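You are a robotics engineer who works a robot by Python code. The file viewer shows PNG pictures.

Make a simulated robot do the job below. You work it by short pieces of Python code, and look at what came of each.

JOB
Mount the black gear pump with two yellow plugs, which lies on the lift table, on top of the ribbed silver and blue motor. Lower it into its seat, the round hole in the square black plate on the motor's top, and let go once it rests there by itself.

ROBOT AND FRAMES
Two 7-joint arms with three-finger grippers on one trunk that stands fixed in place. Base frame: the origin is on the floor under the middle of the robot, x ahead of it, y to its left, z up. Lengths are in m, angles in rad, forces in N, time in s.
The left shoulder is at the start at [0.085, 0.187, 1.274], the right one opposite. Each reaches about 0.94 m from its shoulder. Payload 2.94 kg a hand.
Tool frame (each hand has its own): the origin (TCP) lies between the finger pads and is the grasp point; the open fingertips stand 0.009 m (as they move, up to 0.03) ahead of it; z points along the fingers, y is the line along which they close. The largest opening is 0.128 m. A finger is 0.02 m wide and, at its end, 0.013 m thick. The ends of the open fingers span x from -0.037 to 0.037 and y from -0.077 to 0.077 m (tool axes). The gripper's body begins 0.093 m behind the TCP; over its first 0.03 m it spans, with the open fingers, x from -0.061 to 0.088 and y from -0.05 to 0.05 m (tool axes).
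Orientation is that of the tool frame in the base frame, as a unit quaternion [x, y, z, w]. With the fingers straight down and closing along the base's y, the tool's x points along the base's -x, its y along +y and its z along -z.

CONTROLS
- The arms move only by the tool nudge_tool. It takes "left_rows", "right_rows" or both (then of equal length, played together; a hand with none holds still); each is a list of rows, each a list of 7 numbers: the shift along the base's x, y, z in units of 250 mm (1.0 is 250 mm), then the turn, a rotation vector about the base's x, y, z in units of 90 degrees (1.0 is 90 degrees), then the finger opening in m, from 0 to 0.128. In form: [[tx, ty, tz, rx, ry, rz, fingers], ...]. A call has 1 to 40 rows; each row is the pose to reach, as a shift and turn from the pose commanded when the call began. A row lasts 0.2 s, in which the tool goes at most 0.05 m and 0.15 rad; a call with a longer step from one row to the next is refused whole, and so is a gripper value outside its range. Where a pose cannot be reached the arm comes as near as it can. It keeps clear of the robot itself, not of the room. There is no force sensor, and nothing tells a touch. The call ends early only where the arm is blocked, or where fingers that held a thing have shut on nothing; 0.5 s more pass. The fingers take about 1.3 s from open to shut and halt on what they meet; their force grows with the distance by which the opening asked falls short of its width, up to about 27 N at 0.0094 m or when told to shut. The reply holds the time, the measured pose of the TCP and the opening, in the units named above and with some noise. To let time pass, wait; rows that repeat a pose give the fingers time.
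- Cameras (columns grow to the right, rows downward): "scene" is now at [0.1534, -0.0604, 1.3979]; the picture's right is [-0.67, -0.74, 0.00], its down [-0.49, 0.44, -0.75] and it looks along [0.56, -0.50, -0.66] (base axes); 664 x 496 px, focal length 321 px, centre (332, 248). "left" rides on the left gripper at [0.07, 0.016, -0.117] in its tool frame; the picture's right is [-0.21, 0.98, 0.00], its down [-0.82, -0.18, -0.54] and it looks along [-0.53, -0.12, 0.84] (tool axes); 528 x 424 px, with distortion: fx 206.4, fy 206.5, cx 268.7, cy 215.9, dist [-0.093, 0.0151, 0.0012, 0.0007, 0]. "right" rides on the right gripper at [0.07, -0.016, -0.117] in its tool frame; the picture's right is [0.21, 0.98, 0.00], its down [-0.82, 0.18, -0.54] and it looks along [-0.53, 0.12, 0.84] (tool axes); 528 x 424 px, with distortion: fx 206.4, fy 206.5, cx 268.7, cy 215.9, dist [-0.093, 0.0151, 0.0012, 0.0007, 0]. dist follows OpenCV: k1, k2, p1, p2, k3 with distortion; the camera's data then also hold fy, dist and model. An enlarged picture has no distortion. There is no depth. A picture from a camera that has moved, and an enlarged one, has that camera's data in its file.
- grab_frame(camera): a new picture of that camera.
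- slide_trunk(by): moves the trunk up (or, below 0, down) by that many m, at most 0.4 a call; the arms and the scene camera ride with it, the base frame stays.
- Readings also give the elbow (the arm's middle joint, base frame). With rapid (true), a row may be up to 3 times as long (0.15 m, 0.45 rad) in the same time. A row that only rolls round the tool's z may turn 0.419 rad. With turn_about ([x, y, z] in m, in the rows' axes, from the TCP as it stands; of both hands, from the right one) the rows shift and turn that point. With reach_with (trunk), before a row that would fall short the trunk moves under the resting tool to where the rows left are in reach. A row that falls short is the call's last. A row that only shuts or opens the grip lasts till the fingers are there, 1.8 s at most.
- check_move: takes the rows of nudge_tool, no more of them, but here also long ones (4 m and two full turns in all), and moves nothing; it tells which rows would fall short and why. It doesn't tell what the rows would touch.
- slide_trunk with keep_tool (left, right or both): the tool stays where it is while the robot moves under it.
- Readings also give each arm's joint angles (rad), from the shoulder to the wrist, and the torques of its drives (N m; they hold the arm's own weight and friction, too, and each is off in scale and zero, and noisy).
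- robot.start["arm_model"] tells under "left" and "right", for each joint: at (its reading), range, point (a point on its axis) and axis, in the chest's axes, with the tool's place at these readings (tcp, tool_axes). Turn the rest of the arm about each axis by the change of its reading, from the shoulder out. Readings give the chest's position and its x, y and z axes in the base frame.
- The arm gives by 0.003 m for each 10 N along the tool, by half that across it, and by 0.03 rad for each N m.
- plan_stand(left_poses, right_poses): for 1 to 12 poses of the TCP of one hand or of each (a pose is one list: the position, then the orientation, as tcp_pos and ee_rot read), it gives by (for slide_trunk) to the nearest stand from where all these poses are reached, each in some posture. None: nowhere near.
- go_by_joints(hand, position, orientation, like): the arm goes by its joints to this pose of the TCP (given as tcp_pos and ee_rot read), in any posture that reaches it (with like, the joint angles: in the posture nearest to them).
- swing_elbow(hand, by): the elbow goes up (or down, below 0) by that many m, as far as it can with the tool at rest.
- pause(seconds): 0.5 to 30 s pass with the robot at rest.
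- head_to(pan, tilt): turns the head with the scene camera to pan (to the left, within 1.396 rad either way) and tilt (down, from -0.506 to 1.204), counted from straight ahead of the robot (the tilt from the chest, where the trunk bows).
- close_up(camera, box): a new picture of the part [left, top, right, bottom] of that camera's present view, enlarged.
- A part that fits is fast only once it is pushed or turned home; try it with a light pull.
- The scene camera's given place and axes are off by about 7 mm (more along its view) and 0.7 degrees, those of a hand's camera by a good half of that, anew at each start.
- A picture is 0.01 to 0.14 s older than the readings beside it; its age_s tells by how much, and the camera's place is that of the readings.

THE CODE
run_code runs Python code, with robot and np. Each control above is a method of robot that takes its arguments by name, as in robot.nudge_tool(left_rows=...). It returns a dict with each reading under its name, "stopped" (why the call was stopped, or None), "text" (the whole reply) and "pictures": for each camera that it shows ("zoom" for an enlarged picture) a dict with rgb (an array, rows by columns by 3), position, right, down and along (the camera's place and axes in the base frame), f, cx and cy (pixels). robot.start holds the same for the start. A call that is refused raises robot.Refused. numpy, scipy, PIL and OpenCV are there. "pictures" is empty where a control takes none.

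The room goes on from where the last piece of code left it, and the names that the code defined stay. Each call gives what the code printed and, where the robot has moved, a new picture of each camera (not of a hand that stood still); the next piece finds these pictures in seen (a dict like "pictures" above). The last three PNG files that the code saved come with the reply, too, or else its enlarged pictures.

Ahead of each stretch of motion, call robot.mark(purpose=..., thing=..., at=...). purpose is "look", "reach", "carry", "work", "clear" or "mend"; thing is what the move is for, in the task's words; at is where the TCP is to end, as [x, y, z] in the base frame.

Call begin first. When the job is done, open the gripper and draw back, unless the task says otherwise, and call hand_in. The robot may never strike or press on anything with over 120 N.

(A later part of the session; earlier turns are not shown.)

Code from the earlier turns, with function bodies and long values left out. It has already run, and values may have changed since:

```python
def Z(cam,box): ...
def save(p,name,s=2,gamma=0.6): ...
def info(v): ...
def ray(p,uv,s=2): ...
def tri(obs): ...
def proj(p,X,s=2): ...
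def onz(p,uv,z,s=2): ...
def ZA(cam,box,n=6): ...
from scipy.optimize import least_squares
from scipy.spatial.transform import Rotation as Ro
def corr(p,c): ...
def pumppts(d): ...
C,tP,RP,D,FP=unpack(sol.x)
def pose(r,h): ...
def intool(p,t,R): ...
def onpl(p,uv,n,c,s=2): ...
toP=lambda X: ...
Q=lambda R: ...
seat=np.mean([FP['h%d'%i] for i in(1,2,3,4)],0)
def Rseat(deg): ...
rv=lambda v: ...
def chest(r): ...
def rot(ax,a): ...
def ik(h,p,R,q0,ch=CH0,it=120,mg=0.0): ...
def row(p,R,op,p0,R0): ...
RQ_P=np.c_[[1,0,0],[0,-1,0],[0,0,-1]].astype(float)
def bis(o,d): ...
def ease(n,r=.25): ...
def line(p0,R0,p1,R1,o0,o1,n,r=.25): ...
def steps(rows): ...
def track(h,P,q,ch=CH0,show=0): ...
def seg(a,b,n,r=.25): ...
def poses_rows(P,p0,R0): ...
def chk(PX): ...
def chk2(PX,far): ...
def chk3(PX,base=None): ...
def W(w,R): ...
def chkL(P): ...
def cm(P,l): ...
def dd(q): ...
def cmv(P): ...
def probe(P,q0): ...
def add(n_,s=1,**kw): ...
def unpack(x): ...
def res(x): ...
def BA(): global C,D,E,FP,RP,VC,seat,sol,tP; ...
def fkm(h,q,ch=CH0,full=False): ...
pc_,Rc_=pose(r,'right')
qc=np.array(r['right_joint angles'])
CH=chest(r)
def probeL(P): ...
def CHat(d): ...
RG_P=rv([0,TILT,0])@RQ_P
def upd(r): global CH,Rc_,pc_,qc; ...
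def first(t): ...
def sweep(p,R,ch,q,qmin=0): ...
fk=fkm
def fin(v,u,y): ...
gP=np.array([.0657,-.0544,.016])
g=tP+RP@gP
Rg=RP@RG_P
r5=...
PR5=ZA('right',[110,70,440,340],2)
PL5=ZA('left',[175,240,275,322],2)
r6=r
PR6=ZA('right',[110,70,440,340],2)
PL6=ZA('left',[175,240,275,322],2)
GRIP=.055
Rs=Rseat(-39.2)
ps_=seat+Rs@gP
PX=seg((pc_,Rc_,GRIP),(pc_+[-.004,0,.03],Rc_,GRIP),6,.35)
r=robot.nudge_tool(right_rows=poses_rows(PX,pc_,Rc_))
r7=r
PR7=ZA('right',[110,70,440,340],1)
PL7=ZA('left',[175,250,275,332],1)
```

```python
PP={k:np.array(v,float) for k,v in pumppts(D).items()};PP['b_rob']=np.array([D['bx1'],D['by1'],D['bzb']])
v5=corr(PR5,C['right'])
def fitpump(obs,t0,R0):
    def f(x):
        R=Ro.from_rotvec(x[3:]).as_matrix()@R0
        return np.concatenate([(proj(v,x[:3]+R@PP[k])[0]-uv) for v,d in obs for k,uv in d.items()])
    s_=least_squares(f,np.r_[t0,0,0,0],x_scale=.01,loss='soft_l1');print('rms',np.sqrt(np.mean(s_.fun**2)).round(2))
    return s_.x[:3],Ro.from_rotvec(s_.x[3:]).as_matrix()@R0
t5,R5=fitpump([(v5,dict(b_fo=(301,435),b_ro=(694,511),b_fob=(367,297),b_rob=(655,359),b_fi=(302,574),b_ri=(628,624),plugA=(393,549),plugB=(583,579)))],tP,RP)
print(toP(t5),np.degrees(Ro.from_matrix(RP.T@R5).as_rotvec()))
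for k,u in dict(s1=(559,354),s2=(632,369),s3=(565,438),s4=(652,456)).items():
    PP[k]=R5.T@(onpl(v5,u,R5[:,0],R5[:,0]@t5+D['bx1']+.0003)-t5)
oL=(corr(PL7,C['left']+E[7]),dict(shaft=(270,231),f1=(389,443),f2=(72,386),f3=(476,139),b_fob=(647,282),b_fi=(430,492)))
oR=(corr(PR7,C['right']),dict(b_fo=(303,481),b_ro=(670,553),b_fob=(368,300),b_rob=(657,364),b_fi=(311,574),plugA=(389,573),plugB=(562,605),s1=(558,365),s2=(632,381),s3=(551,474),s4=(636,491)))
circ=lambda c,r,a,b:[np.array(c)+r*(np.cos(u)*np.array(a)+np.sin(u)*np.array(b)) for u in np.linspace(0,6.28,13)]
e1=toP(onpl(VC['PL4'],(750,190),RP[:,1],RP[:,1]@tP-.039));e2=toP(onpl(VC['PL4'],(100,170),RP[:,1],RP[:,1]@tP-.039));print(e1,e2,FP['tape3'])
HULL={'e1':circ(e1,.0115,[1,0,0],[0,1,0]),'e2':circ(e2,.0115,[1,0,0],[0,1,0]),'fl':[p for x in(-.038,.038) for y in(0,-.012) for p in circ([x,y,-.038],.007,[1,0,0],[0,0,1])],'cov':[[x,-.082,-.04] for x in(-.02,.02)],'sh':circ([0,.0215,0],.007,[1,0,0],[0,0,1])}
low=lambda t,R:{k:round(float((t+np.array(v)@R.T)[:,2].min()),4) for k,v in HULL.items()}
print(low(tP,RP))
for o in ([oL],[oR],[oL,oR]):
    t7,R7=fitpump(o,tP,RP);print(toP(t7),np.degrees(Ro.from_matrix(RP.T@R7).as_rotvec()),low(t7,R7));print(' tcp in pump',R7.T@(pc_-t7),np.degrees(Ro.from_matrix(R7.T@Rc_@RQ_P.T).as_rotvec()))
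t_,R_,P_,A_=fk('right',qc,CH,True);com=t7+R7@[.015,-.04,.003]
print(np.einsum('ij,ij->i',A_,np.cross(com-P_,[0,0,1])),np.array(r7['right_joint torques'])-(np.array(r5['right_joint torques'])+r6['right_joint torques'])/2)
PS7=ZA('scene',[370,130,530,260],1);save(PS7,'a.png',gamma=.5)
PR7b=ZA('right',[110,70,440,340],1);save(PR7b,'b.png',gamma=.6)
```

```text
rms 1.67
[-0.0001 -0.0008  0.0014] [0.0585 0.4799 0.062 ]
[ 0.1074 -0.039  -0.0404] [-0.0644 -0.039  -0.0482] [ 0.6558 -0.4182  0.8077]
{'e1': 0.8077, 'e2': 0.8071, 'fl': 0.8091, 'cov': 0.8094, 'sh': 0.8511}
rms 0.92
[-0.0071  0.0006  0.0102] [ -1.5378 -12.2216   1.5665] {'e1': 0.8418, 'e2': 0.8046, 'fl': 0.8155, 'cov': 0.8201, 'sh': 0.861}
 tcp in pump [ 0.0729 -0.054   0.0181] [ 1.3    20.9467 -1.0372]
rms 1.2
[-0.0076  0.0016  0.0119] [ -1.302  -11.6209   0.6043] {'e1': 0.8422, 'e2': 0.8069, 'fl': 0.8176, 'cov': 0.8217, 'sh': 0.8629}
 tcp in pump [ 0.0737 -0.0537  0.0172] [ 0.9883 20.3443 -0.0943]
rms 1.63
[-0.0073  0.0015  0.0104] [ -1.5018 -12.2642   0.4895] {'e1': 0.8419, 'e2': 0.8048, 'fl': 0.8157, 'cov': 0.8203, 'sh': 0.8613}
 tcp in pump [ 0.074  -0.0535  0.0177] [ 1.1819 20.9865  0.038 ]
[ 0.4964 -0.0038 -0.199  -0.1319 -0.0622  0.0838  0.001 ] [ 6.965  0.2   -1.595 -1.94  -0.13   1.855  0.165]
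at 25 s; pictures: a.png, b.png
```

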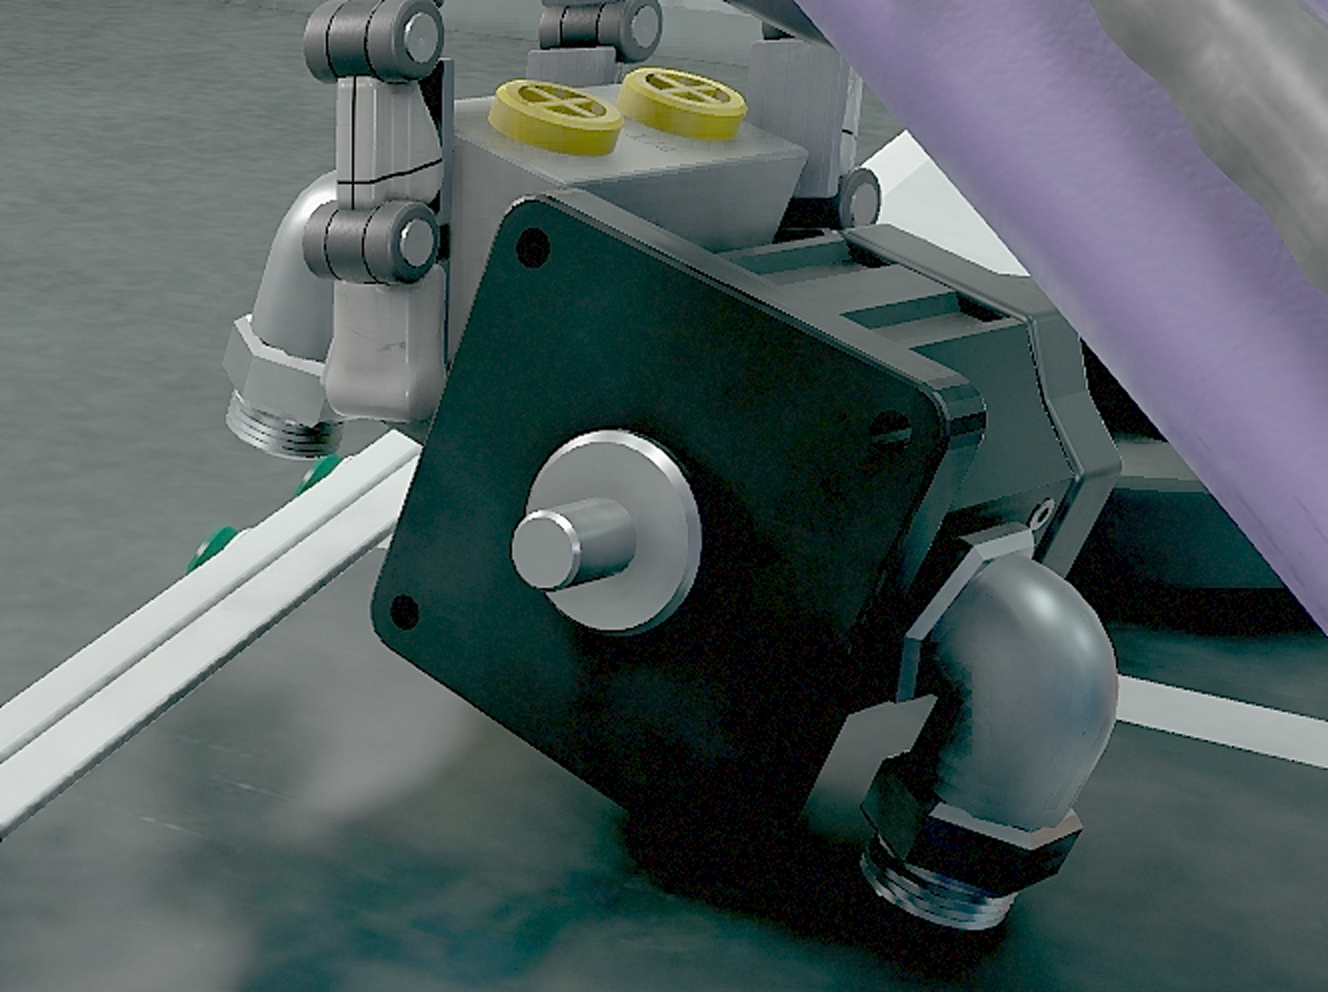

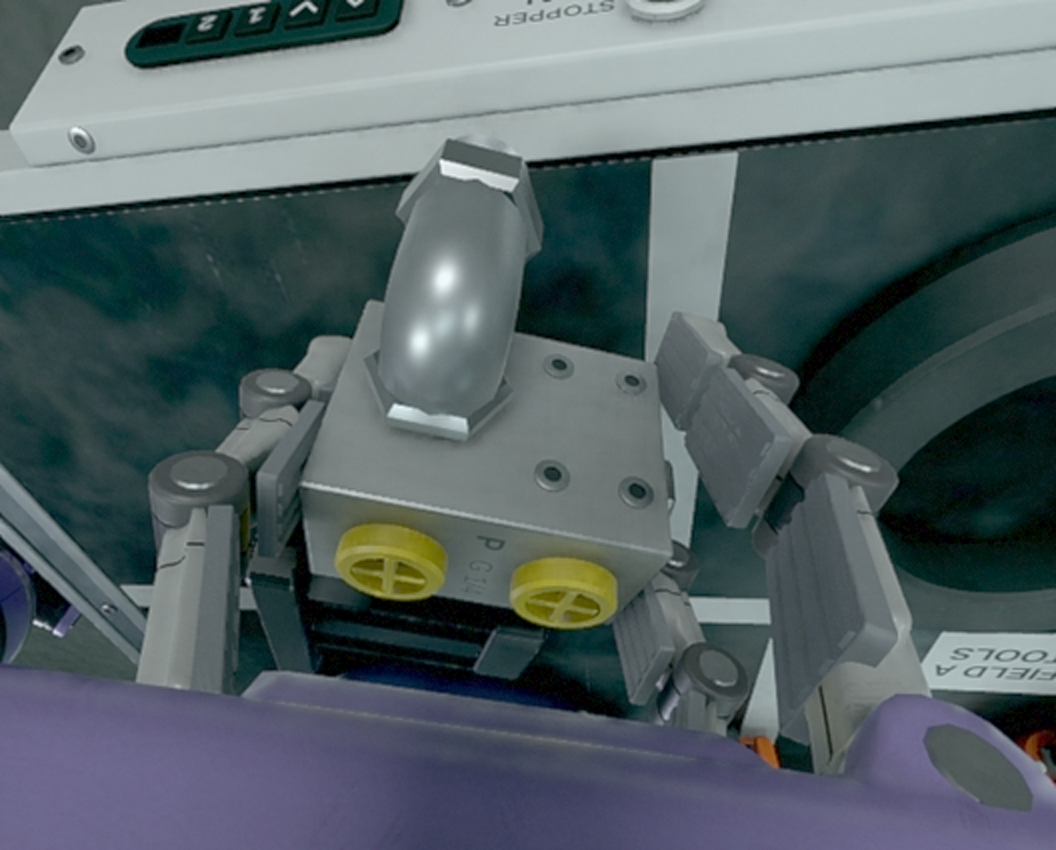

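```python
def Rp(psi,al,ph): return rv([0,0,psi])@rv([0,-al,0])@rv([-ph,0,0])
eu=Ro.from_matrix(R7).as_euler('ZYX',degrees=True)*[1,-1,-1];print(eu)
gp=R7.T@(pc_-t7);Rgp=R7.T@Rc_
HP=np.concatenate([np.array(v) for v in HULL.values()])
def rollpath(n,ph1,psi1,al1=None,sh=(0,0),up=.0015):
    al1=eu[1] if al1 is None else al1
    t=t7.copy();R=R7.copy();z0=(t+HP@R.T)[:,2].min();P=[]
    for s in ease(n,.15):
        Rn=Rp(eu[0]+(psi1-eu[0])*s,eu[1]+(al1-eu[1])*s,eu[2]+(ph1-eu[2])*s)
        c=HP[np.argmin((HP@R.T)[:,2])];t=t+R@c-Rn@c;R=Rn
        t[2]+=z0+up*min(1,3*s)-(t+HP@R.T)[:,2].min()
        P.append((t+R@gp+np.r_[sh,0]*s,R@Rgp,GRIP))
    return P
for psi1,sh_ in ((25,(0,0)),(10,(0,0)),(0,(0,0)),(0,(-.03,0)),(-10,(-.04,0))):
    P=rollpath(30,70,psi1,sh=sh_);t=cmv(P);print(psi1,sh_,t[:200])
    for k in (14,21,29):
        o=sweep(P[k][0],P[k][1],CH,qc);print('   ',P[k][0].round(3),(P[k][0]-.238*P[k][1][:,2]).round(3),o[-1][0].round(2) if o else None)
for tl_ in (21,25,30):
    Rs_=Rs@rv([0,tl_,0])@RQ_P;p=seat+Rs@gp
    for dz in (0,.04):
        o=sweep(p+[0,0,dz],Rs_,CH,[2.9,.25,1.8,1.1,.3,1.7,0],2.7);print(tl_,dz,*([o[0][0].round(2),o[-1][0].round(2)] if o else [None]))
```

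```text
[24.7555  9.8717 -2.8975]
25 (0, 0) right hand would fall short: row 10, 11, 12, 13, 14, 15, 16, 17, 18, 19, 20, 21, 22, 23, 24, 25, 26, 27, 28, 29, 30 (row 10: the arm would meet the robot's body; short by 0.005 m and 0.07 rad; another
    [ 0.733 -0.22   0.906] [ 0.73  -0.09   1.106] [ 2.96 -0.16  2.    1.29  0.7   1.43 -0.78]
    [ 0.721 -0.194  0.905] [ 0.702 -0.009  1.053] [ 2.96 -0.36  2.05  1.41  0.49  1.25 -0.49]
    [ 0.713 -0.173  0.897] [0.689 0.044 0.991] None
10 (0, 0) right hand would fall short: row 12, 13, 14, 15, 16, 17, 18, 19, 20, 21, 22, 23, 24, 25, 26, 27, 28, 29, 30 (row 12: the arm would meet the robot's body; short by 0.006 m and 0.105 rad; the last pose 
    [ 0.74  -0.234  0.906] [ 0.754 -0.105  1.106] [ 2.97 -0.06  2.07  1.17  0.6   1.49 -0.6 ]
    [ 0.735 -0.213  0.905] [ 0.753 -0.028  1.053] [ 2.96 -0.17  2.2   1.18  0.27  1.42 -0.21]
    [ 0.734 -0.196  0.897] [0.767 0.02  0.991] [ 2.97 -0.12  2.51  1.09 -0.19  1.52  0.21]
0 (0, 0) right hand would fall short: row 13, 14, 15, 16, 17, 18, 19, 20, 21, 22, 23, 24, 25, 26, 27, 28, 29, 30 (row 13: the arm would meet the robot's body; short by 0.004 m and 0.087 rad; no clear posture r
    [ 0.743 -0.243  0.906] [ 0.769 -0.116  1.106] [ 2.96  0.01  2.12  1.1   0.53  1.53 -0.49]
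    [ 0.741 -0.226  0.905] [ 0.785 -0.045  1.053] [ 2.96 -0.01  2.37  1.02  0.09  1.55 -0.02]
    [ 0.745 -0.214  0.897] [ 0.815 -0.007  0.991] [ 2.86  0.05  2.57  0.81 -0.28  1.77  0.29]
0 (-0.03, 0) right hand would fall short: row 12, 13, 14, 15, 16, 17, 18, 19, 20, 21, 22, 23, 24, 25, 26, 27, 28, 29, 30 (row 12: the arm would meet the robot's body; short by 0.006 m and 0.087 rad; the last pose 
    [ 0.728 -0.243  0.906] [ 0.754 -0.116  1.106] [ 2.97 -0.04  2.07  1.18  0.57  1.51 -0.54]
    [ 0.718 -0.226  0.905] [ 0.762 -0.045  1.053] [ 2.96 -0.12  2.23  1.16  0.22  1.5  -0.12]
    [ 0.715 -0.214  0.897] [ 0.785 -0.007  0.991] [ 2.94 -0.03  2.55  1.03 -0.24  1.67  0.3 ]
-10 (-0.04, 0) right hand would fall short: row 13, 14, 15, 16, 17, 18, 19, 20, 21, 22, 23, 24, 25, 26, 27, 28, 29, 30 (row 13: the arm would meet the robot's body; short by 0.006 m and 0.105 rad; no clear posture r
    [ 0.726 -0.253  0.906] [ 0.762 -0.128  1.106] [ 2.96  0.    2.09  1.14  0.54  1.55 -0.45]
    [ 0.716 -0.241  0.905] [ 0.783 -0.067  1.053] [ 2.96 -0.    2.34  1.06  0.1   1.61  0.03]
    [ 0.713 -0.233  0.897] [ 0.818 -0.041  0.991] [ 2.86  0.08  2.55  0.86 -0.25  1.86  0.35]
21 0 [ 2.71  0.42  1.29  1.   -0.12  1.67 -0.57] [ 2.96  0.41  1.77  1.   -0.58  1.77 -0.29]
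21 0.04 [ 2.71  0.52  1.09  0.84  0.01  1.72 -0.7 ] [ 2.96  0.47  1.67  0.84 -0.55  1.8  -0.42]
25 0 [ 2.7   0.48  1.28  0.92 -0.14  1.75 -0.57] [ 2.96  0.47  1.81  0.92 -0.63  1.86 -0.29]
25 0.04 [ 2.71  0.59  1.05  0.74  0.01  1.82 -0.71] [ 2.96  0.54  1.71  0.74 -0.62  1.91 -0.42]
30 0 [ 2.7   0.55  1.27  0.81 -0.17  1.86 -0.58] [ 2.97  0.55  1.86  0.81 -0.71  1.99 -0.3 ]
30 0.04 [ 2.7   0.69  0.95  0.59  0.06  1.95 -0.75] [ 2.91  0.63  1.62  0.6  -0.57  2.01 -0.51]
at 25 s; pictures: scene
```

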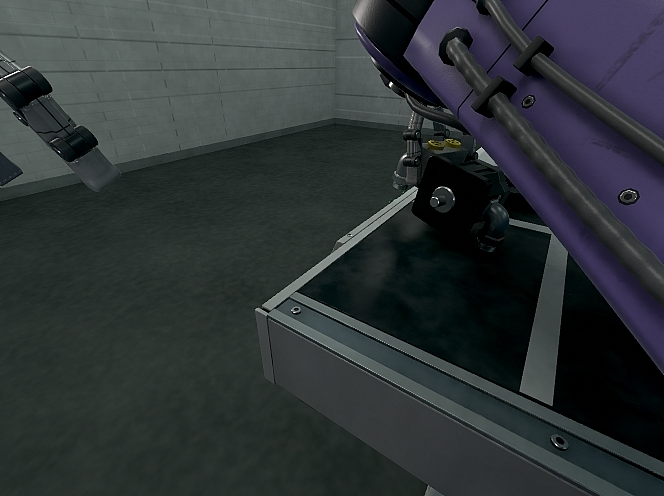

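```python
def rollpath2(n,ph1,psi1,xy,al1=None,up=.0015):
    al1=eu[1] if al1 is None else al1
    z0=(t7+HP@R7.T)[:,2].min();P=[]
    for s in ease(n,.15):
        R=Rp(eu[0]+(psi1-eu[0])*s,eu[1]+(al1-eu[1])*s,eu[2]+(ph1-eu[2])*s)
        p=np.r_[pc_[:2]+(np.array(xy)-pc_[:2])*s,z0+up*min(1,3*s)-((HP-gp)@R.T)[:,2].min()]
        P.append((p,R@Rgp,GRIP))
    return P
for psi1,xy,al in ((10,(.74,-.27),None),(10,(.73,-.30),None),(0,(.72,-.29),None),(0,(.70,-.31),None),(15,(.74,-.31),None),(20,(.74,-.33),None),(10,(.73,-.30),20),(5,(.73,-.29),20)):
    P=rollpath2(30,65,psi1,xy,al);t=cmv(P);print(psi1,xy,al,t[:t.find(';')])
    for k in (14,21,29):
        o=sweep(P[k][0],P[k][1],CH,qc,2.85);print('   ',P[k][0].round(3),(P[k][0]-.238*P[k][1][:,2]).round(3),*([o[0][0].round(2),round(o[0][2],3)] if o else [None]))
```

```text
10 (0.74, -0.27) None right hand would fall short: row 14, 15, 16, 17, 18, 19, 20, 21, 22, 23, 24, 25, 26, 27, 28, 29, 30 (row 14: the arm would meet the robot's body
    [ 0.747 -0.266  0.906] [ 0.762 -0.145  1.11 ] [ 2.85 -0.02  1.86  1.14  0.78  1.56 -0.74] 0.208
    [ 0.743 -0.268  0.906] [ 0.762 -0.093  1.066] [ 2.85 -0.12  1.95  1.19  0.5   1.4  -0.44] 0.221
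    [ 0.74 -0.27  0.9 ] [ 0.772 -0.062  1.011] [ 2.85 -0.14  2.13  1.18  0.14  1.36 -0.08] 0.223
10 (0.73, -0.3) None right hand would fall short: row 14, 15, 16, 17, 18, 19, 20, 21, 22, 23, 24, 25, 26, 27, 28, 29, 30 (row 14: the arm would meet the robot's body
    [ 0.742 -0.281  0.906] [ 0.757 -0.16   1.11 ] [ 2.86 -0.01  1.85  1.18  0.78  1.53 -0.78] 0.207
    [ 0.735 -0.291  0.906] [ 0.754 -0.116  1.066] [ 2.85 -0.12  1.95  1.25  0.5   1.35 -0.48] 0.22
    [ 0.73 -0.3   0.9 ] [ 0.762 -0.092  1.011] [ 2.85 -0.14  2.1   1.27  0.17  1.28 -0.13] 0.223
0 (0.72, -0.29) None right hand would fall short: row 15, 16, 17, 18, 19, 20, 21, 22, 23, 24, 25, 26, 27, 28, 29, 30 (row 15: the arm would meet the robot's body
    [ 0.737 -0.276  0.906] [ 0.763 -0.157  1.11 ] [ 2.85 -0.    1.86  1.14  0.76  1.58 -0.68] 0.205
    [ 0.728 -0.284  0.906] [ 0.77  -0.112  1.066] [ 2.85 -0.07  1.99  1.16  0.43  1.47 -0.33] 0.215
    [ 0.72 -0.29  0.9 ] [ 0.787 -0.091  1.011] [ 2.86 -0.05  2.19  1.12  0.06  1.5   0.03] 0.212
0 (0.7, -0.31) None right hand would fall short: row 14, 15, 16, 17, 18, 19, 20, 21, 22, 23, 24, 25, 26, 27, 28, 29, 30 (row 14: the arm would meet the robot's body
    [ 0.727 -0.286  0.906] [ 0.753 -0.167  1.11 ] [ 2.85 -0.01  1.84  1.2   0.77  1.56 -0.73] 0.207
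    [ 0.712 -0.299  0.906] [ 0.754 -0.128  1.066] [ 2.85 -0.1   1.95  1.26  0.46  1.42 -0.39] 0.218
    [ 0.7  -0.31  0.9 ] [ 0.767 -0.111  1.011] [ 2.86 -0.09  2.13  1.25  0.12  1.41 -0.03] 0.218
15 (0.74, -0.31) None right hand would fall short: row 15, 16, 17, 18, 19, 20, 21, 22, 23, 24, 25, 26, 27, 28, 29, 30 (row 15: the arm would meet the robot's body
    [ 0.747 -0.286  0.906] [ 0.757 -0.164  1.11 ] [ 2.86 -0.    1.86  1.18  0.78  1.5  -0.82] 0.206
    [ 0.743 -0.299  0.906] [ 0.75  -0.123  1.066] [ 2.85 -0.12  1.93  1.28  0.53  1.29 -0.55] 0.22
    [ 0.74 -0.31  0.9 ] [ 0.753 -0.1    1.011] [ 2.86 -0.15  2.09  1.32  0.19  1.17 -0.19] 0.224
20 (0.74, -0.33) None right hand would fall short: row 15, 16, 17, 18, 19, 20, 21, 22, 23, 24, 25, 26, 27, 28, 29, 30 (row 15: the arm would meet the robot's body
    [ 0.747 -0.296  0.906] [ 0.752 -0.174  1.11 ] [ 2.86 -0.    1.85  1.21  0.8   1.47 -0.89] 0.206
    [ 0.743 -0.314  0.906] [ 0.738 -0.138  1.066] [ 2.86 -0.13  1.92  1.35  0.57  1.2  -0.65] 0.221
    [ 0.74 -0.33  0.9 ] [ 0.735 -0.12   1.011] [ 2.86 -0.18  2.05  1.42  0.26  1.02 -0.31] 0.227
10 (0.73, -0.3) 20 right hand would fall short: row 13, 14, 15, 16, 17, 18, 19, 20, 21, 22, 23, 24, 25, 26, 27, 28, 29, 30 (row 13: the arm would meet the robot's body
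    [ 0.742 -0.281  0.914] [ 0.74  -0.165  1.122] [ 2.86 -0.04  1.79  1.25  0.87  1.5  -0.81] 0.211
    [ 0.735 -0.291  0.918] [ 0.732 -0.121  1.085] [ 2.86 -0.16  1.86  1.34  0.64  1.29 -0.5 ] 0.225
    [ 0.73  -0.3    0.916] [ 0.741 -0.096  1.037] [ 2.85 -0.19  1.99  1.35  0.33  1.2  -0.12] 0.228
5 (0.73, -0.29) 20 right hand would fall short: row 12, 13, 14, 15, 16, 17, 18, 19, 20, 21, 22, 23, 24, 25, 26, 27, 28, 29, 30 (row 12: the arm would meet the robot's body
    [ 0.742 -0.276  0.914] [ 0.745 -0.16   1.122] [ 2.86 -0.03  1.8   1.22  0.86  1.53 -0.75] 0.21
    [ 0.735 -0.284  0.918] [ 0.744 -0.114  1.085] [ 2.85 -0.14  1.87  1.28  0.6   1.36 -0.41] 0.222
    [ 0.73  -0.29   0.916] [ 0.759 -0.087  1.037] [ 2.85 -0.15  2.02  1.25  0.27  1.32 -0.02] 0.224
at 25 s; pictures: scene
```

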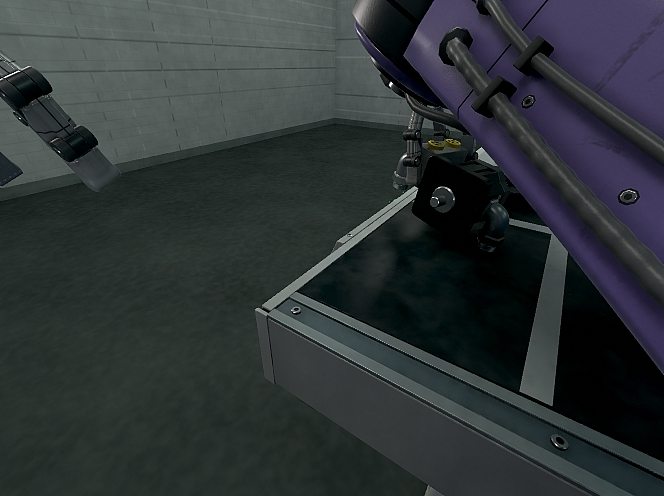

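```python
wc=pc_-.238*Rc_[:,2];print(wc)
def rollpath3(n,ph1,psi1,wx,y1,up=.0015):
    z0=(t7+HP@R7.T)[:,2].min();P=[]
    for s in ease(n,.15):
        R=Rp(eu[0]+(psi1-eu[0])*(1-(1-s)**1.5),eu[1],eu[2]+(ph1-eu[2])*s);Rt=R@Rgp
        p=np.r_[wc[0]+(wx-wc[0])*s**2+.238*Rt[0,2],pc_[1]+(y1-pc_[1])*s,z0+up*min(1,3*s)-((HP-gp)@R.T)[:,2].min()]
        P.append((p,Rt,GRIP))
    return P
for psi1,wx,y1 in ((0,.82,-.28),(0,.83,-.29),(-5,.83,-.28),(-5,.835,-.29),(0,.83,-.31)):
  for n in (18,28):
    P=rollpath3(n,65,psi1,wx,y1);t=cmv(P);print(psi1,wx,y1,n,t[:t.find(';')])
  for k in (7,14,21,27):
        o=sweep(P[k][0],P[k][1],CH,qc,2.83);print('   ',P[k][0].round(3),(P[k][0]-.238*P[k][1][:,2]).round(3),*([o[0][0].round(2),round(o[0][2],3)] if o else [None]))
```

```text
[ 0.8022 -0.2566  1.1276]
0 0.82 -0.28 18 every row is in reac
0 0.82 -0.28 28 every row is in reac
    [ 0.772 -0.266  0.899] [ 0.803 -0.206  1.128] [ 2.83  0.23  1.91  0.83  0.91  1.79 -0.74] 0.165
    [ 0.772 -0.271  0.906] [ 0.807 -0.146  1.105] [ 2.83  0.13  1.98  0.85  0.62  1.67 -0.43] 0.183
    [ 0.759 -0.277  0.905] [ 0.815 -0.099  1.052] [ 2.83  0.07  2.16  0.88  0.22  1.61 -0.09] 0.194
    [ 0.753 -0.28   0.9  ] [ 0.82  -0.081  1.011] [ 2.83  0.08  2.33  0.88 -0.07  1.62  0.12] 0.194
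0 0.83 -0.29 18 every row is in reac
0 0.83 -0.29 28 right hand would fall short: row 18, 24 (row 18: the arm would meet the robot's body
    [ 0.773 -0.268  0.899] [ 0.804 -0.208  1.128] [ 2.83  0.24  1.93  0.82  0.89  1.78 -0.74] 0.164
    [ 0.775 -0.277  0.906] [ 0.81  -0.151  1.105] [ 2.83  0.15  2.    0.83  0.61  1.67 -0.42] 0.18
    [ 0.766 -0.285  0.905] [ 0.822 -0.107  1.052] [ 2.83  0.12  2.21  0.83  0.16  1.62 -0.07] 0.187
    [ 0.763 -0.29   0.9  ] [ 0.83  -0.091  1.011] [ 2.83  0.15  2.44  0.81 -0.18  1.65  0.16] 0.183
-5 0.83 -0.28 18 every row is in reac
-5 0.83 -0.28 28 right hand would fall short: row 18 (row 18: the arm would meet the robot's body
    [ 0.771 -0.266  0.899] [ 0.804 -0.207  1.128] [ 2.83  0.23  1.93  0.82  0.9   1.79 -0.71] 0.164
    [ 0.767 -0.271  0.906] [ 0.81  -0.148  1.105] [ 2.83  0.15  1.99  0.83  0.61  1.7  -0.37] 0.18
    [ 0.752 -0.277  0.905] [ 0.822 -0.104  1.052] [ 2.83  0.12  2.21  0.82  0.16  1.69 -0.01] 0.187
    [ 0.746 -0.28   0.9  ] [ 0.83  -0.087  1.011] [ 2.83  0.15  2.43  0.81 -0.16  1.73  0.2 ] 0.183
-5 0.835 -0.29 18 right hand would fall short: row 14 (row 14: the arm would meet the robot's body
-5 0.835 -0.29 28 right hand would fall short: row 24 (row 24: the arm would meet the robot's body
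    [ 0.771 -0.268  0.899] [ 0.804 -0.209  1.128] [ 2.83  0.24  1.93  0.82  0.9   1.79 -0.71] 0.163
    [ 0.769 -0.277  0.906] [ 0.812 -0.153  1.105] [ 2.83  0.16  2.01  0.82  0.59  1.7  -0.37] 0.178
    [ 0.755 -0.285  0.905] [ 0.825 -0.112  1.052] [ 2.83  0.14  2.25  0.8   0.13  1.69 -0.  ] 0.182
    [ 0.751 -0.29   0.9  ] [ 0.835 -0.097  1.011] [ 2.83  0.19  2.5   0.77 -0.23  1.74  0.22] 0.176
0 0.83 -0.31 18 every row is in reac
0 0.83 -0.31 28 right hand would fall short: row 19 (row 19: the arm would meet the robot's body
    [ 0.773 -0.273  0.899] [ 0.804 -0.213  1.128] [ 2.83  0.25  1.93  0.82  0.89  1.78 -0.75] 0.162
    [ 0.775 -0.288  0.906] [ 0.81  -0.162  1.105] [ 2.83  0.17  1.99  0.83  0.6   1.65 -0.43] 0.177
    [ 0.766 -0.302  0.905] [ 0.822 -0.124  1.052] [ 2.83  0.13  2.2   0.84  0.16  1.59 -0.09] 0.184
    [ 0.763 -0.31   0.9  ] [ 0.83  -0.111  1.011] [ 2.83  0.17  2.42  0.83 -0.18  1.61  0.14] 0.18
at 25 s; pictures: scene
```

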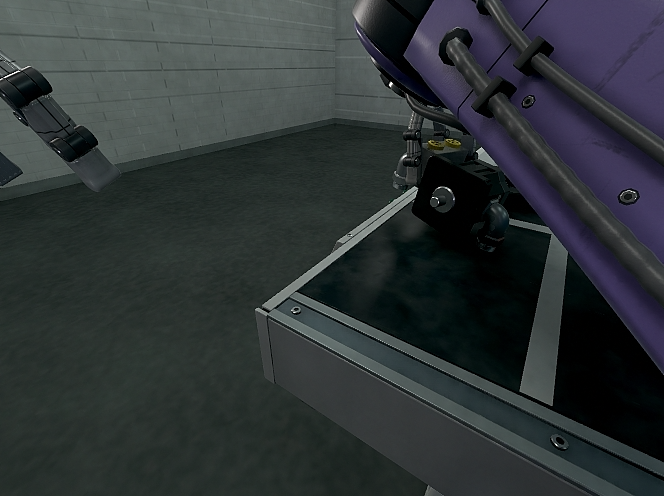

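```python
n=22;P=rollpath3(n,68,0,.82,-.28)
P=[(p+[0,0,.016*max(0,(s-.75)/.25)],R,o) for (p,R,o),s in zip(P,ease(n,.15))]
t=cmv(P);print(t,steps(poses_rows(P,pc_,Rc_)))
if t.startswith('every'):
    robot.mark(purpose='carry',thing='black gear pump',at=[float(x) for x in seat+Rs@gp])
    r=robot.nudge_tool(right_rows=poses_rows(P,pc_,Rc_));print(r['text']);upd(r);r8=r
    PR8=ZA('right',[110,70,440,340],1);save(PR8,'a.png',gamma=.6)
    PL8=ZA('left',[165,230,295,335],1);save(PL8,'b.png',gamma=.6)
    print(P[-1][0],np.degrees(Ro.from_matrix(Rc_@P[-1][1].T).as_rotvec()))
```

```text
right hand would fall short: row 18 (row 18: the arm would meet the robot's body; short by 0.003 m and 0.052 rad; the last pose is in reach with the trunk moved by 0.1 m; with reach_with the robot looks for a place from which the rows are in reach) (np.float64(0.004734321545776691), np.float64(0.07866283123873354))
at 25 s; pictures: scene
```

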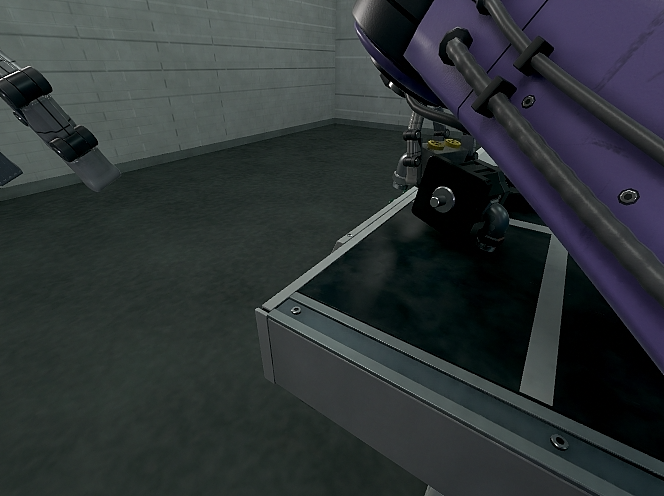

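```python
ok=None
for n in (20,24,21,23,26,18,28):
    P=rollpath3(n,66,0,.82,-.28)
    P=[(p+[0,0,.016*max(0,(s-.75)/.25)],R,o) for (p,R,o),s in zip(P,ease(n,.15))]
    t=cmv(P);print(n,t[:90])
    if t.startswith('every'): ok=P;break
if ok:
    robot.mark(purpose='carry',thing='black gear pump',at=[float(x) for x in seat+Rs@gp])
    r=robot.nudge_tool(right_rows=poses_rows(P,pc_,Rc_));print(r['text']);upd(r);r8=r
    PR8=ZA('right',[110,70,440,340],1);save(PR8,'a.png',gamma=.6)
    PL8=ZA('left',[165,230,295,335],1);save(PL8,'b.png',gamma=.6)
    print(P[-1][0],np.degrees(Ro.from_matrix(Rc_@P[-1][1].T).as_rotvec()))
```

```text
20 every row is in reach
time: 29.8
left_tcp_pos: [0.6002, 0.1546, 0.9556]
left_ee_rot: [0.37, 0.908, -0.095, 0.173]
left_opening: 0.1278
left_joint angles: [2.14, 1.283, -0.367, 1.871, -1.333, 2.009, -2.731]
left_joint torques: [16.98, 6.81, 5.72, -1.37, -0.74, -0.58, -0.23]
left_elbow: [0.4495, 0.4323, 0.9231]
right_tcp_pos: [0.7514, -0.2813, 0.9124]
right_ee_rot: [0.844, -0.155, -0.073, 0.508]
right_opening: 0.0776
right_joint angles: [2.841, 0.079, 2.302, 0.871, -0.051, 1.637, 0.119]
right_joint torques: [37.76, 5.29, -14.91, -8.69, -6.03, 0.75, -0.81]
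right_elbow: [0.4844, -0.0308, 1.0217]
right joints allow a turn about the tool's z of: [0.524, -3.142]
trunk travel left (down, up): [-0.098, 0.449]
chest position: [0.1314, 0.0002, 0.8887]
chest axes: [[0.7026, 0.0004, -0.7116], [0.0, 1.0, 0.0006], [0.7116, -0.0004, 0.7026]]
head pan, tilt: [-0.19, 0.527]
[ 0.7523 -0.28    0.915 ] [ 0.7998 -1.5946 -0.6189]
at 30 s; pictures: scene, right, a.png, b.png
```

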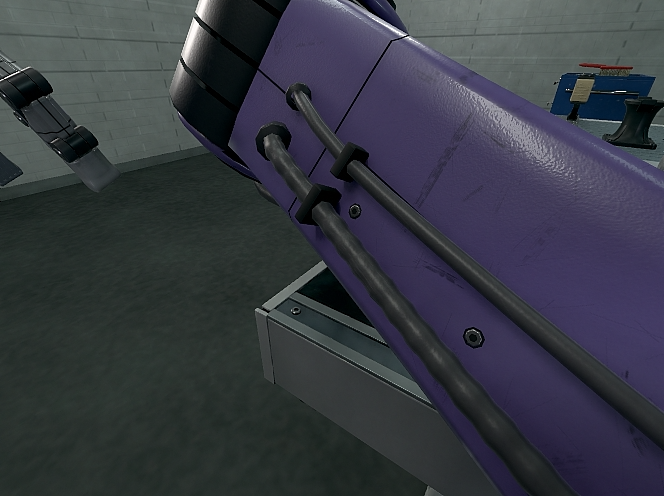

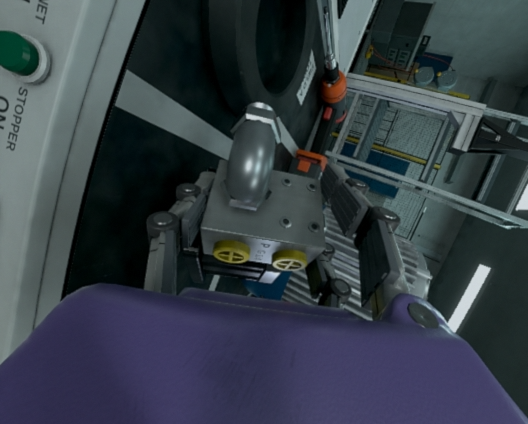

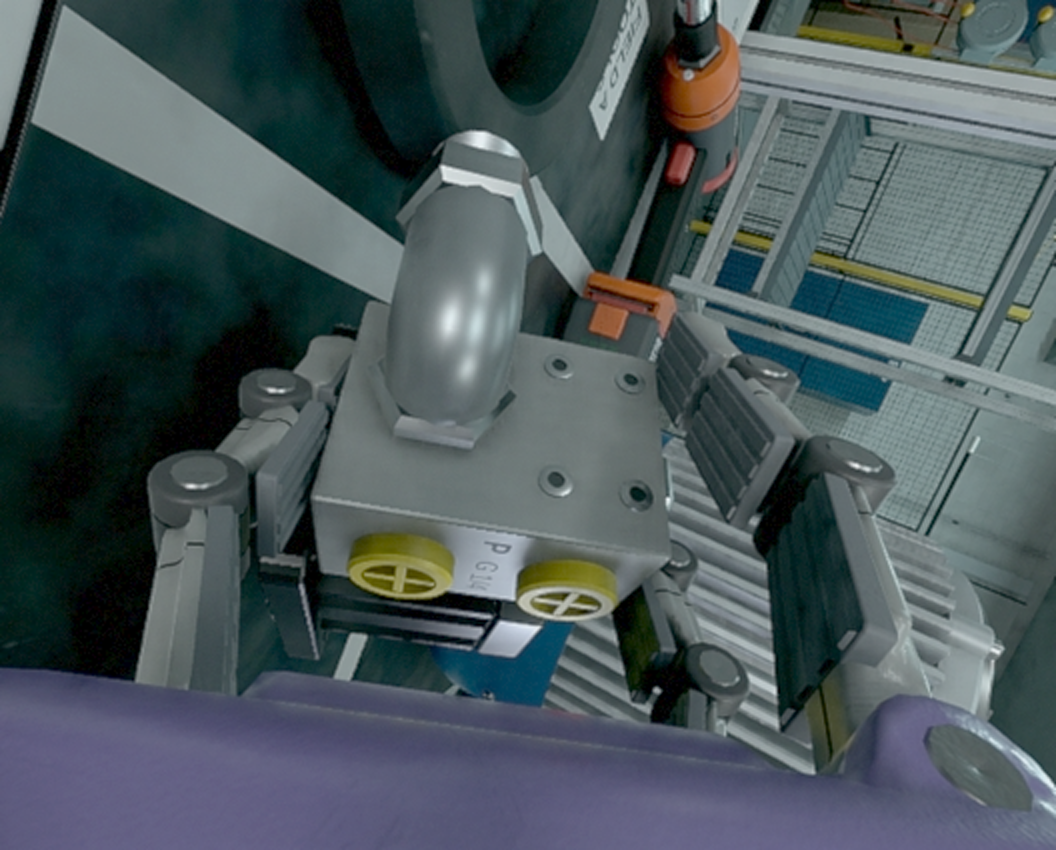

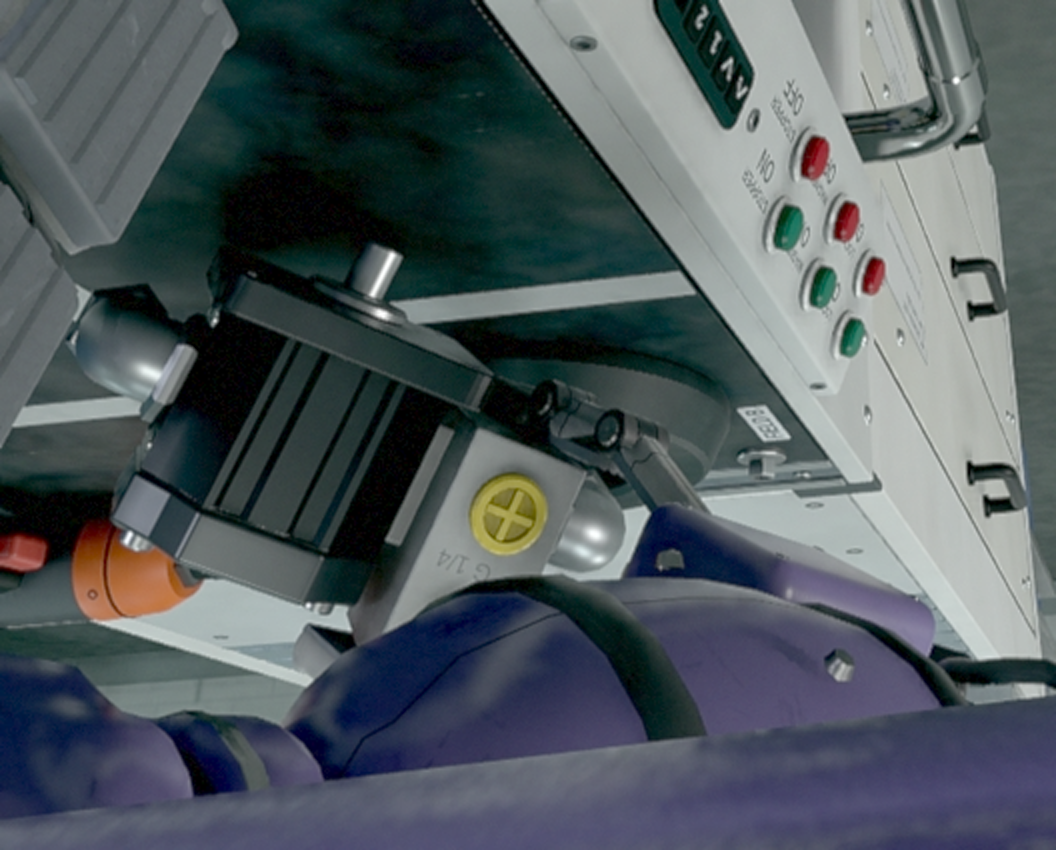

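```python
oR=(corr(PR8,C['right']),dict(b_fo=(311,498),b_ro=(670,553),b_fob=(369,299),b_rob=(657,361),b_fi=(322,574),plugA=(399,577),plugB=(567,603),s1=(559,366),s2=(631,379),s3=(555,481),s4=(636,494)))
oL=(corr(PL8,C['left']+E[7]),dict(shaft=(386,251),plugA=(508,516),b_fo=(587,472),b_fi=(478,426),c_f1=(324,556),c_r1=(305,602),c_f2=(201,513),c_r2=(177,559)))
def rep(t,R):
    print(t,Ro.from_matrix(R).as_euler('ZYX',degrees=True)*[1,-1,-1],low(t,R));print(' tcp in pump',R.T@(pc_-t),np.degrees(Ro.from_matrix(R.T@Rc_@RQ_P.T).as_rotvec()))
for o in ([oL],[oR],[oL,oR]):
    R0_=Rc_@Rgp.T;t8,R8=fitpump(o,pc_-R0_@gp,R0_);rep(t8,R8)
for k in('b_fo','b_fi','b_fob','b_rob','b_ro','b_ri'):print(k,Rc_.T@(t8+R8@PP[k]-pc_))
a_=ZA('right',[290,140,400,310],2);save(a_,'a.png',gamma=.5)
```

```text
rms 1.69
[ 0.6943 -0.2779  0.8366] [ 5.4359 14.8063 63.5806] {'e1': 0.8704, 'e2': 0.8231, 'fl': 0.8071, 'cov': 0.8853, 'sh': 0.8145}
 tcp in pump [ 0.074  -0.0566  0.0183] [-1.8669 27.8813 -0.1893]
rms 1.35
[ 0.6913 -0.276   0.8411] [ 2.0374 13.3447 63.4737] {'e1': 0.8723, 'e2': 0.8292, 'fl': 0.8124, 'cov': 0.8905, 'sh': 0.8189}
 tcp in pump [ 0.0747 -0.053   0.0182] [-1.1912 24.2767  0.0852]
rms 4.18
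[ 0.6942 -0.276   0.8385] [ 2.3911 15.5986 63.1626] {'e1': 0.8732, 'e2': 0.8236, 'fl': 0.8082, 'cov': 0.8862, 'sh': 0.8164}
 tcp in pump [ 0.0747 -0.0533  0.0184] [-1.9793 25.5739  1.8479]
b_fo [-0.0001 -0.0358 -0.0286]
b_fi [-0.0358 -0.0374 -0.0116]
b_fob [ 0.0245 -0.0373  0.0228]
b_rob [0.0227 0.0386 0.0259]
b_ro [-0.0019  0.0401 -0.0256]
b_ri [-0.0376  0.0385 -0.0085]
at 30 s; pictures: a.png
```

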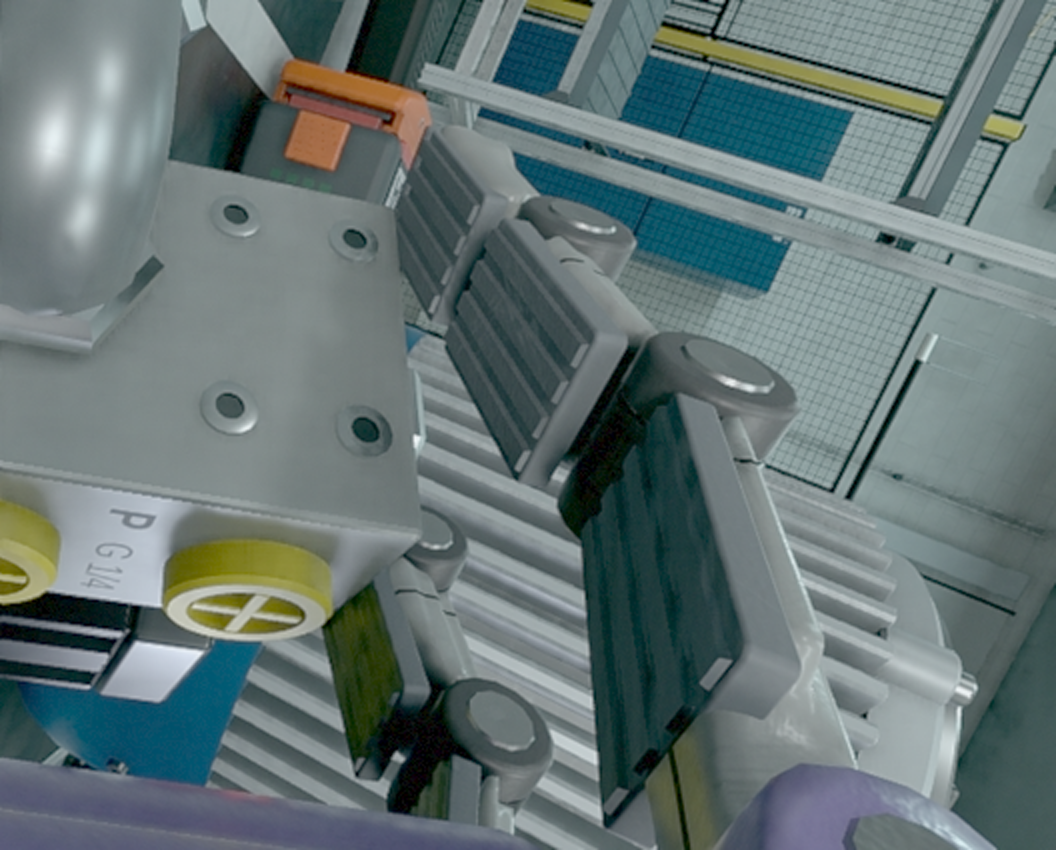

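```python
t8,R8=fitpump([oR],t8,R8);gp=R8.T@(pc_-t8);Rgp=R8.T@Rc_
eu=Ro.from_matrix(R8).as_euler('ZYX',degrees=True)*[1,-1,-1];wc=pc_-.238*Rc_[:,2];print(wc,eu)
def roll4(n,wx,lift,psi1):
    z0=(t8+HP@R8.T)[:,2].min();P=[]
    for s in ease(n,.2):
        R=Rp(eu[0]+(psi1-eu[0])*s,eu[1]*(1-s**2),eu[2]+(91-eu[2])*(1-(1-s)**1.5));Rt=R@Rgp
        p=np.r_[wc[0]+(wx-wc[0])*s+.238*Rt[0,2],pc_[1]-.03*s,z0+lift*s**2.5-((HP-gp)@R.T)[:,2].min()]
        P.append((p,Rt,GRIP))
    return P
ok=None
for wx,lift,psi1 in ((.826,.11,-2),(.83,.12,-2),(.822,.12,-2)):
  for n in (14,16,18,20,24):
    P=roll4(n,wx,lift,psi1);t=cmv(P);print(wx,n,t[:t.find(';')])
    if t.startswith('every'): ok=P;break
  for k in range(2,len(P),3):
        o=sweep(P[k][0],P[k][1],CH,qc,2.79);print('   ',P[k][0].round(3),(P[k][0]-.238*P[k][1][:,2]).round(3),*([o[0][0].round(2),round(o[0][2],3)] if o else [None]))
  if ok:break
if ok:
    r=robot.nudge_tool(right_rows=poses_rows(P,pc_,Rc_));print(r['text']);upd(r);r9=r
    PR9=ZA('right',[110,70,440,340],1);save(PR9,'a.png',gamma=.6)
    print(P[-1][0],np.degrees(Ro.from_matrix(Rc_@P[-1][1].T).as_rotvec()))
```

```text
rms 1.35
[ 0.8182 -0.0826  1.025 ] [ 2.0374 13.3447 63.4737]
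0.826 14 every row is in reac
    [ 0.746 -0.286  0.909] [ 0.819 -0.079  1.002] [ 2.79  0.04  2.23  0.9  -0.06  1.63  0.15] 0.197
    [ 0.734 -0.294  0.916] [ 0.821 -0.079  0.972] [ 2.8   0.06  2.36  0.92 -0.3   1.68  0.28] 0.195
    [ 0.725 -0.302  0.939] [ 0.823 -0.086  0.962] [ 2.79  0.08  2.41  0.92 -0.47  1.74  0.29] 0.191
    [ 0.721 -0.309  0.982] [ 0.826 -0.096  0.978] [ 2.79  0.09  2.36  0.9  -0.56  1.77  0.17] 0.189
time: 32.2
left_tcp_pos: [0.6004, 0.1545, 0.9554]
left_ee_rot: [0.37, 0.908, -0.095, 0.173]
left_opening: 0.1278
left_joint angles: [2.142, 1.281, -0.367, 1.871, -1.333, 2.011, -2.73]
left_joint torques: [17.05, 7.22, 6.02, -1.61, -0.73, -0.54, -0.28]
left_elbow: [0.4495, 0.4323, 0.9231]
right_tcp_pos: [0.736, -0.2917, 0.9133]
right_ee_rot: [0.775, -0.2, -0.078, 0.594]
right_opening: 0.0776
right_joint angles: [2.827, 0.089, 2.435, 0.904, -0.326, 1.691, 0.323]
right_joint torques: [38.5, 5.1, -15.13, -8.35, -6.91, 1.55, -0.9]
right_elbow: [0.4885, -0.0333, 1.0126]
right joints allow a turn about the tool's z of: [0.175, -3.316]
trunk travel left (down, up): [-0.098, 0.449]
chest position: [0.1317, 0.0001, 0.8879]
chest axes: [[0.7021, 0.0005, -0.7121], [0.0, 1.0, 0.0008], [0.7121, -0.0005, 0.7021]]
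head pan, tilt: [-0.19, 0.527]
stopped in row 8 (left hand): the arm was blocked (arm near the robot's body); the commanded pose is now the measured one
[ 0.7207 -0.3113  0.9967] [ 14.2166 -13.3678   3.4971]
at 32 s; pictures: scene, right, a.png
```

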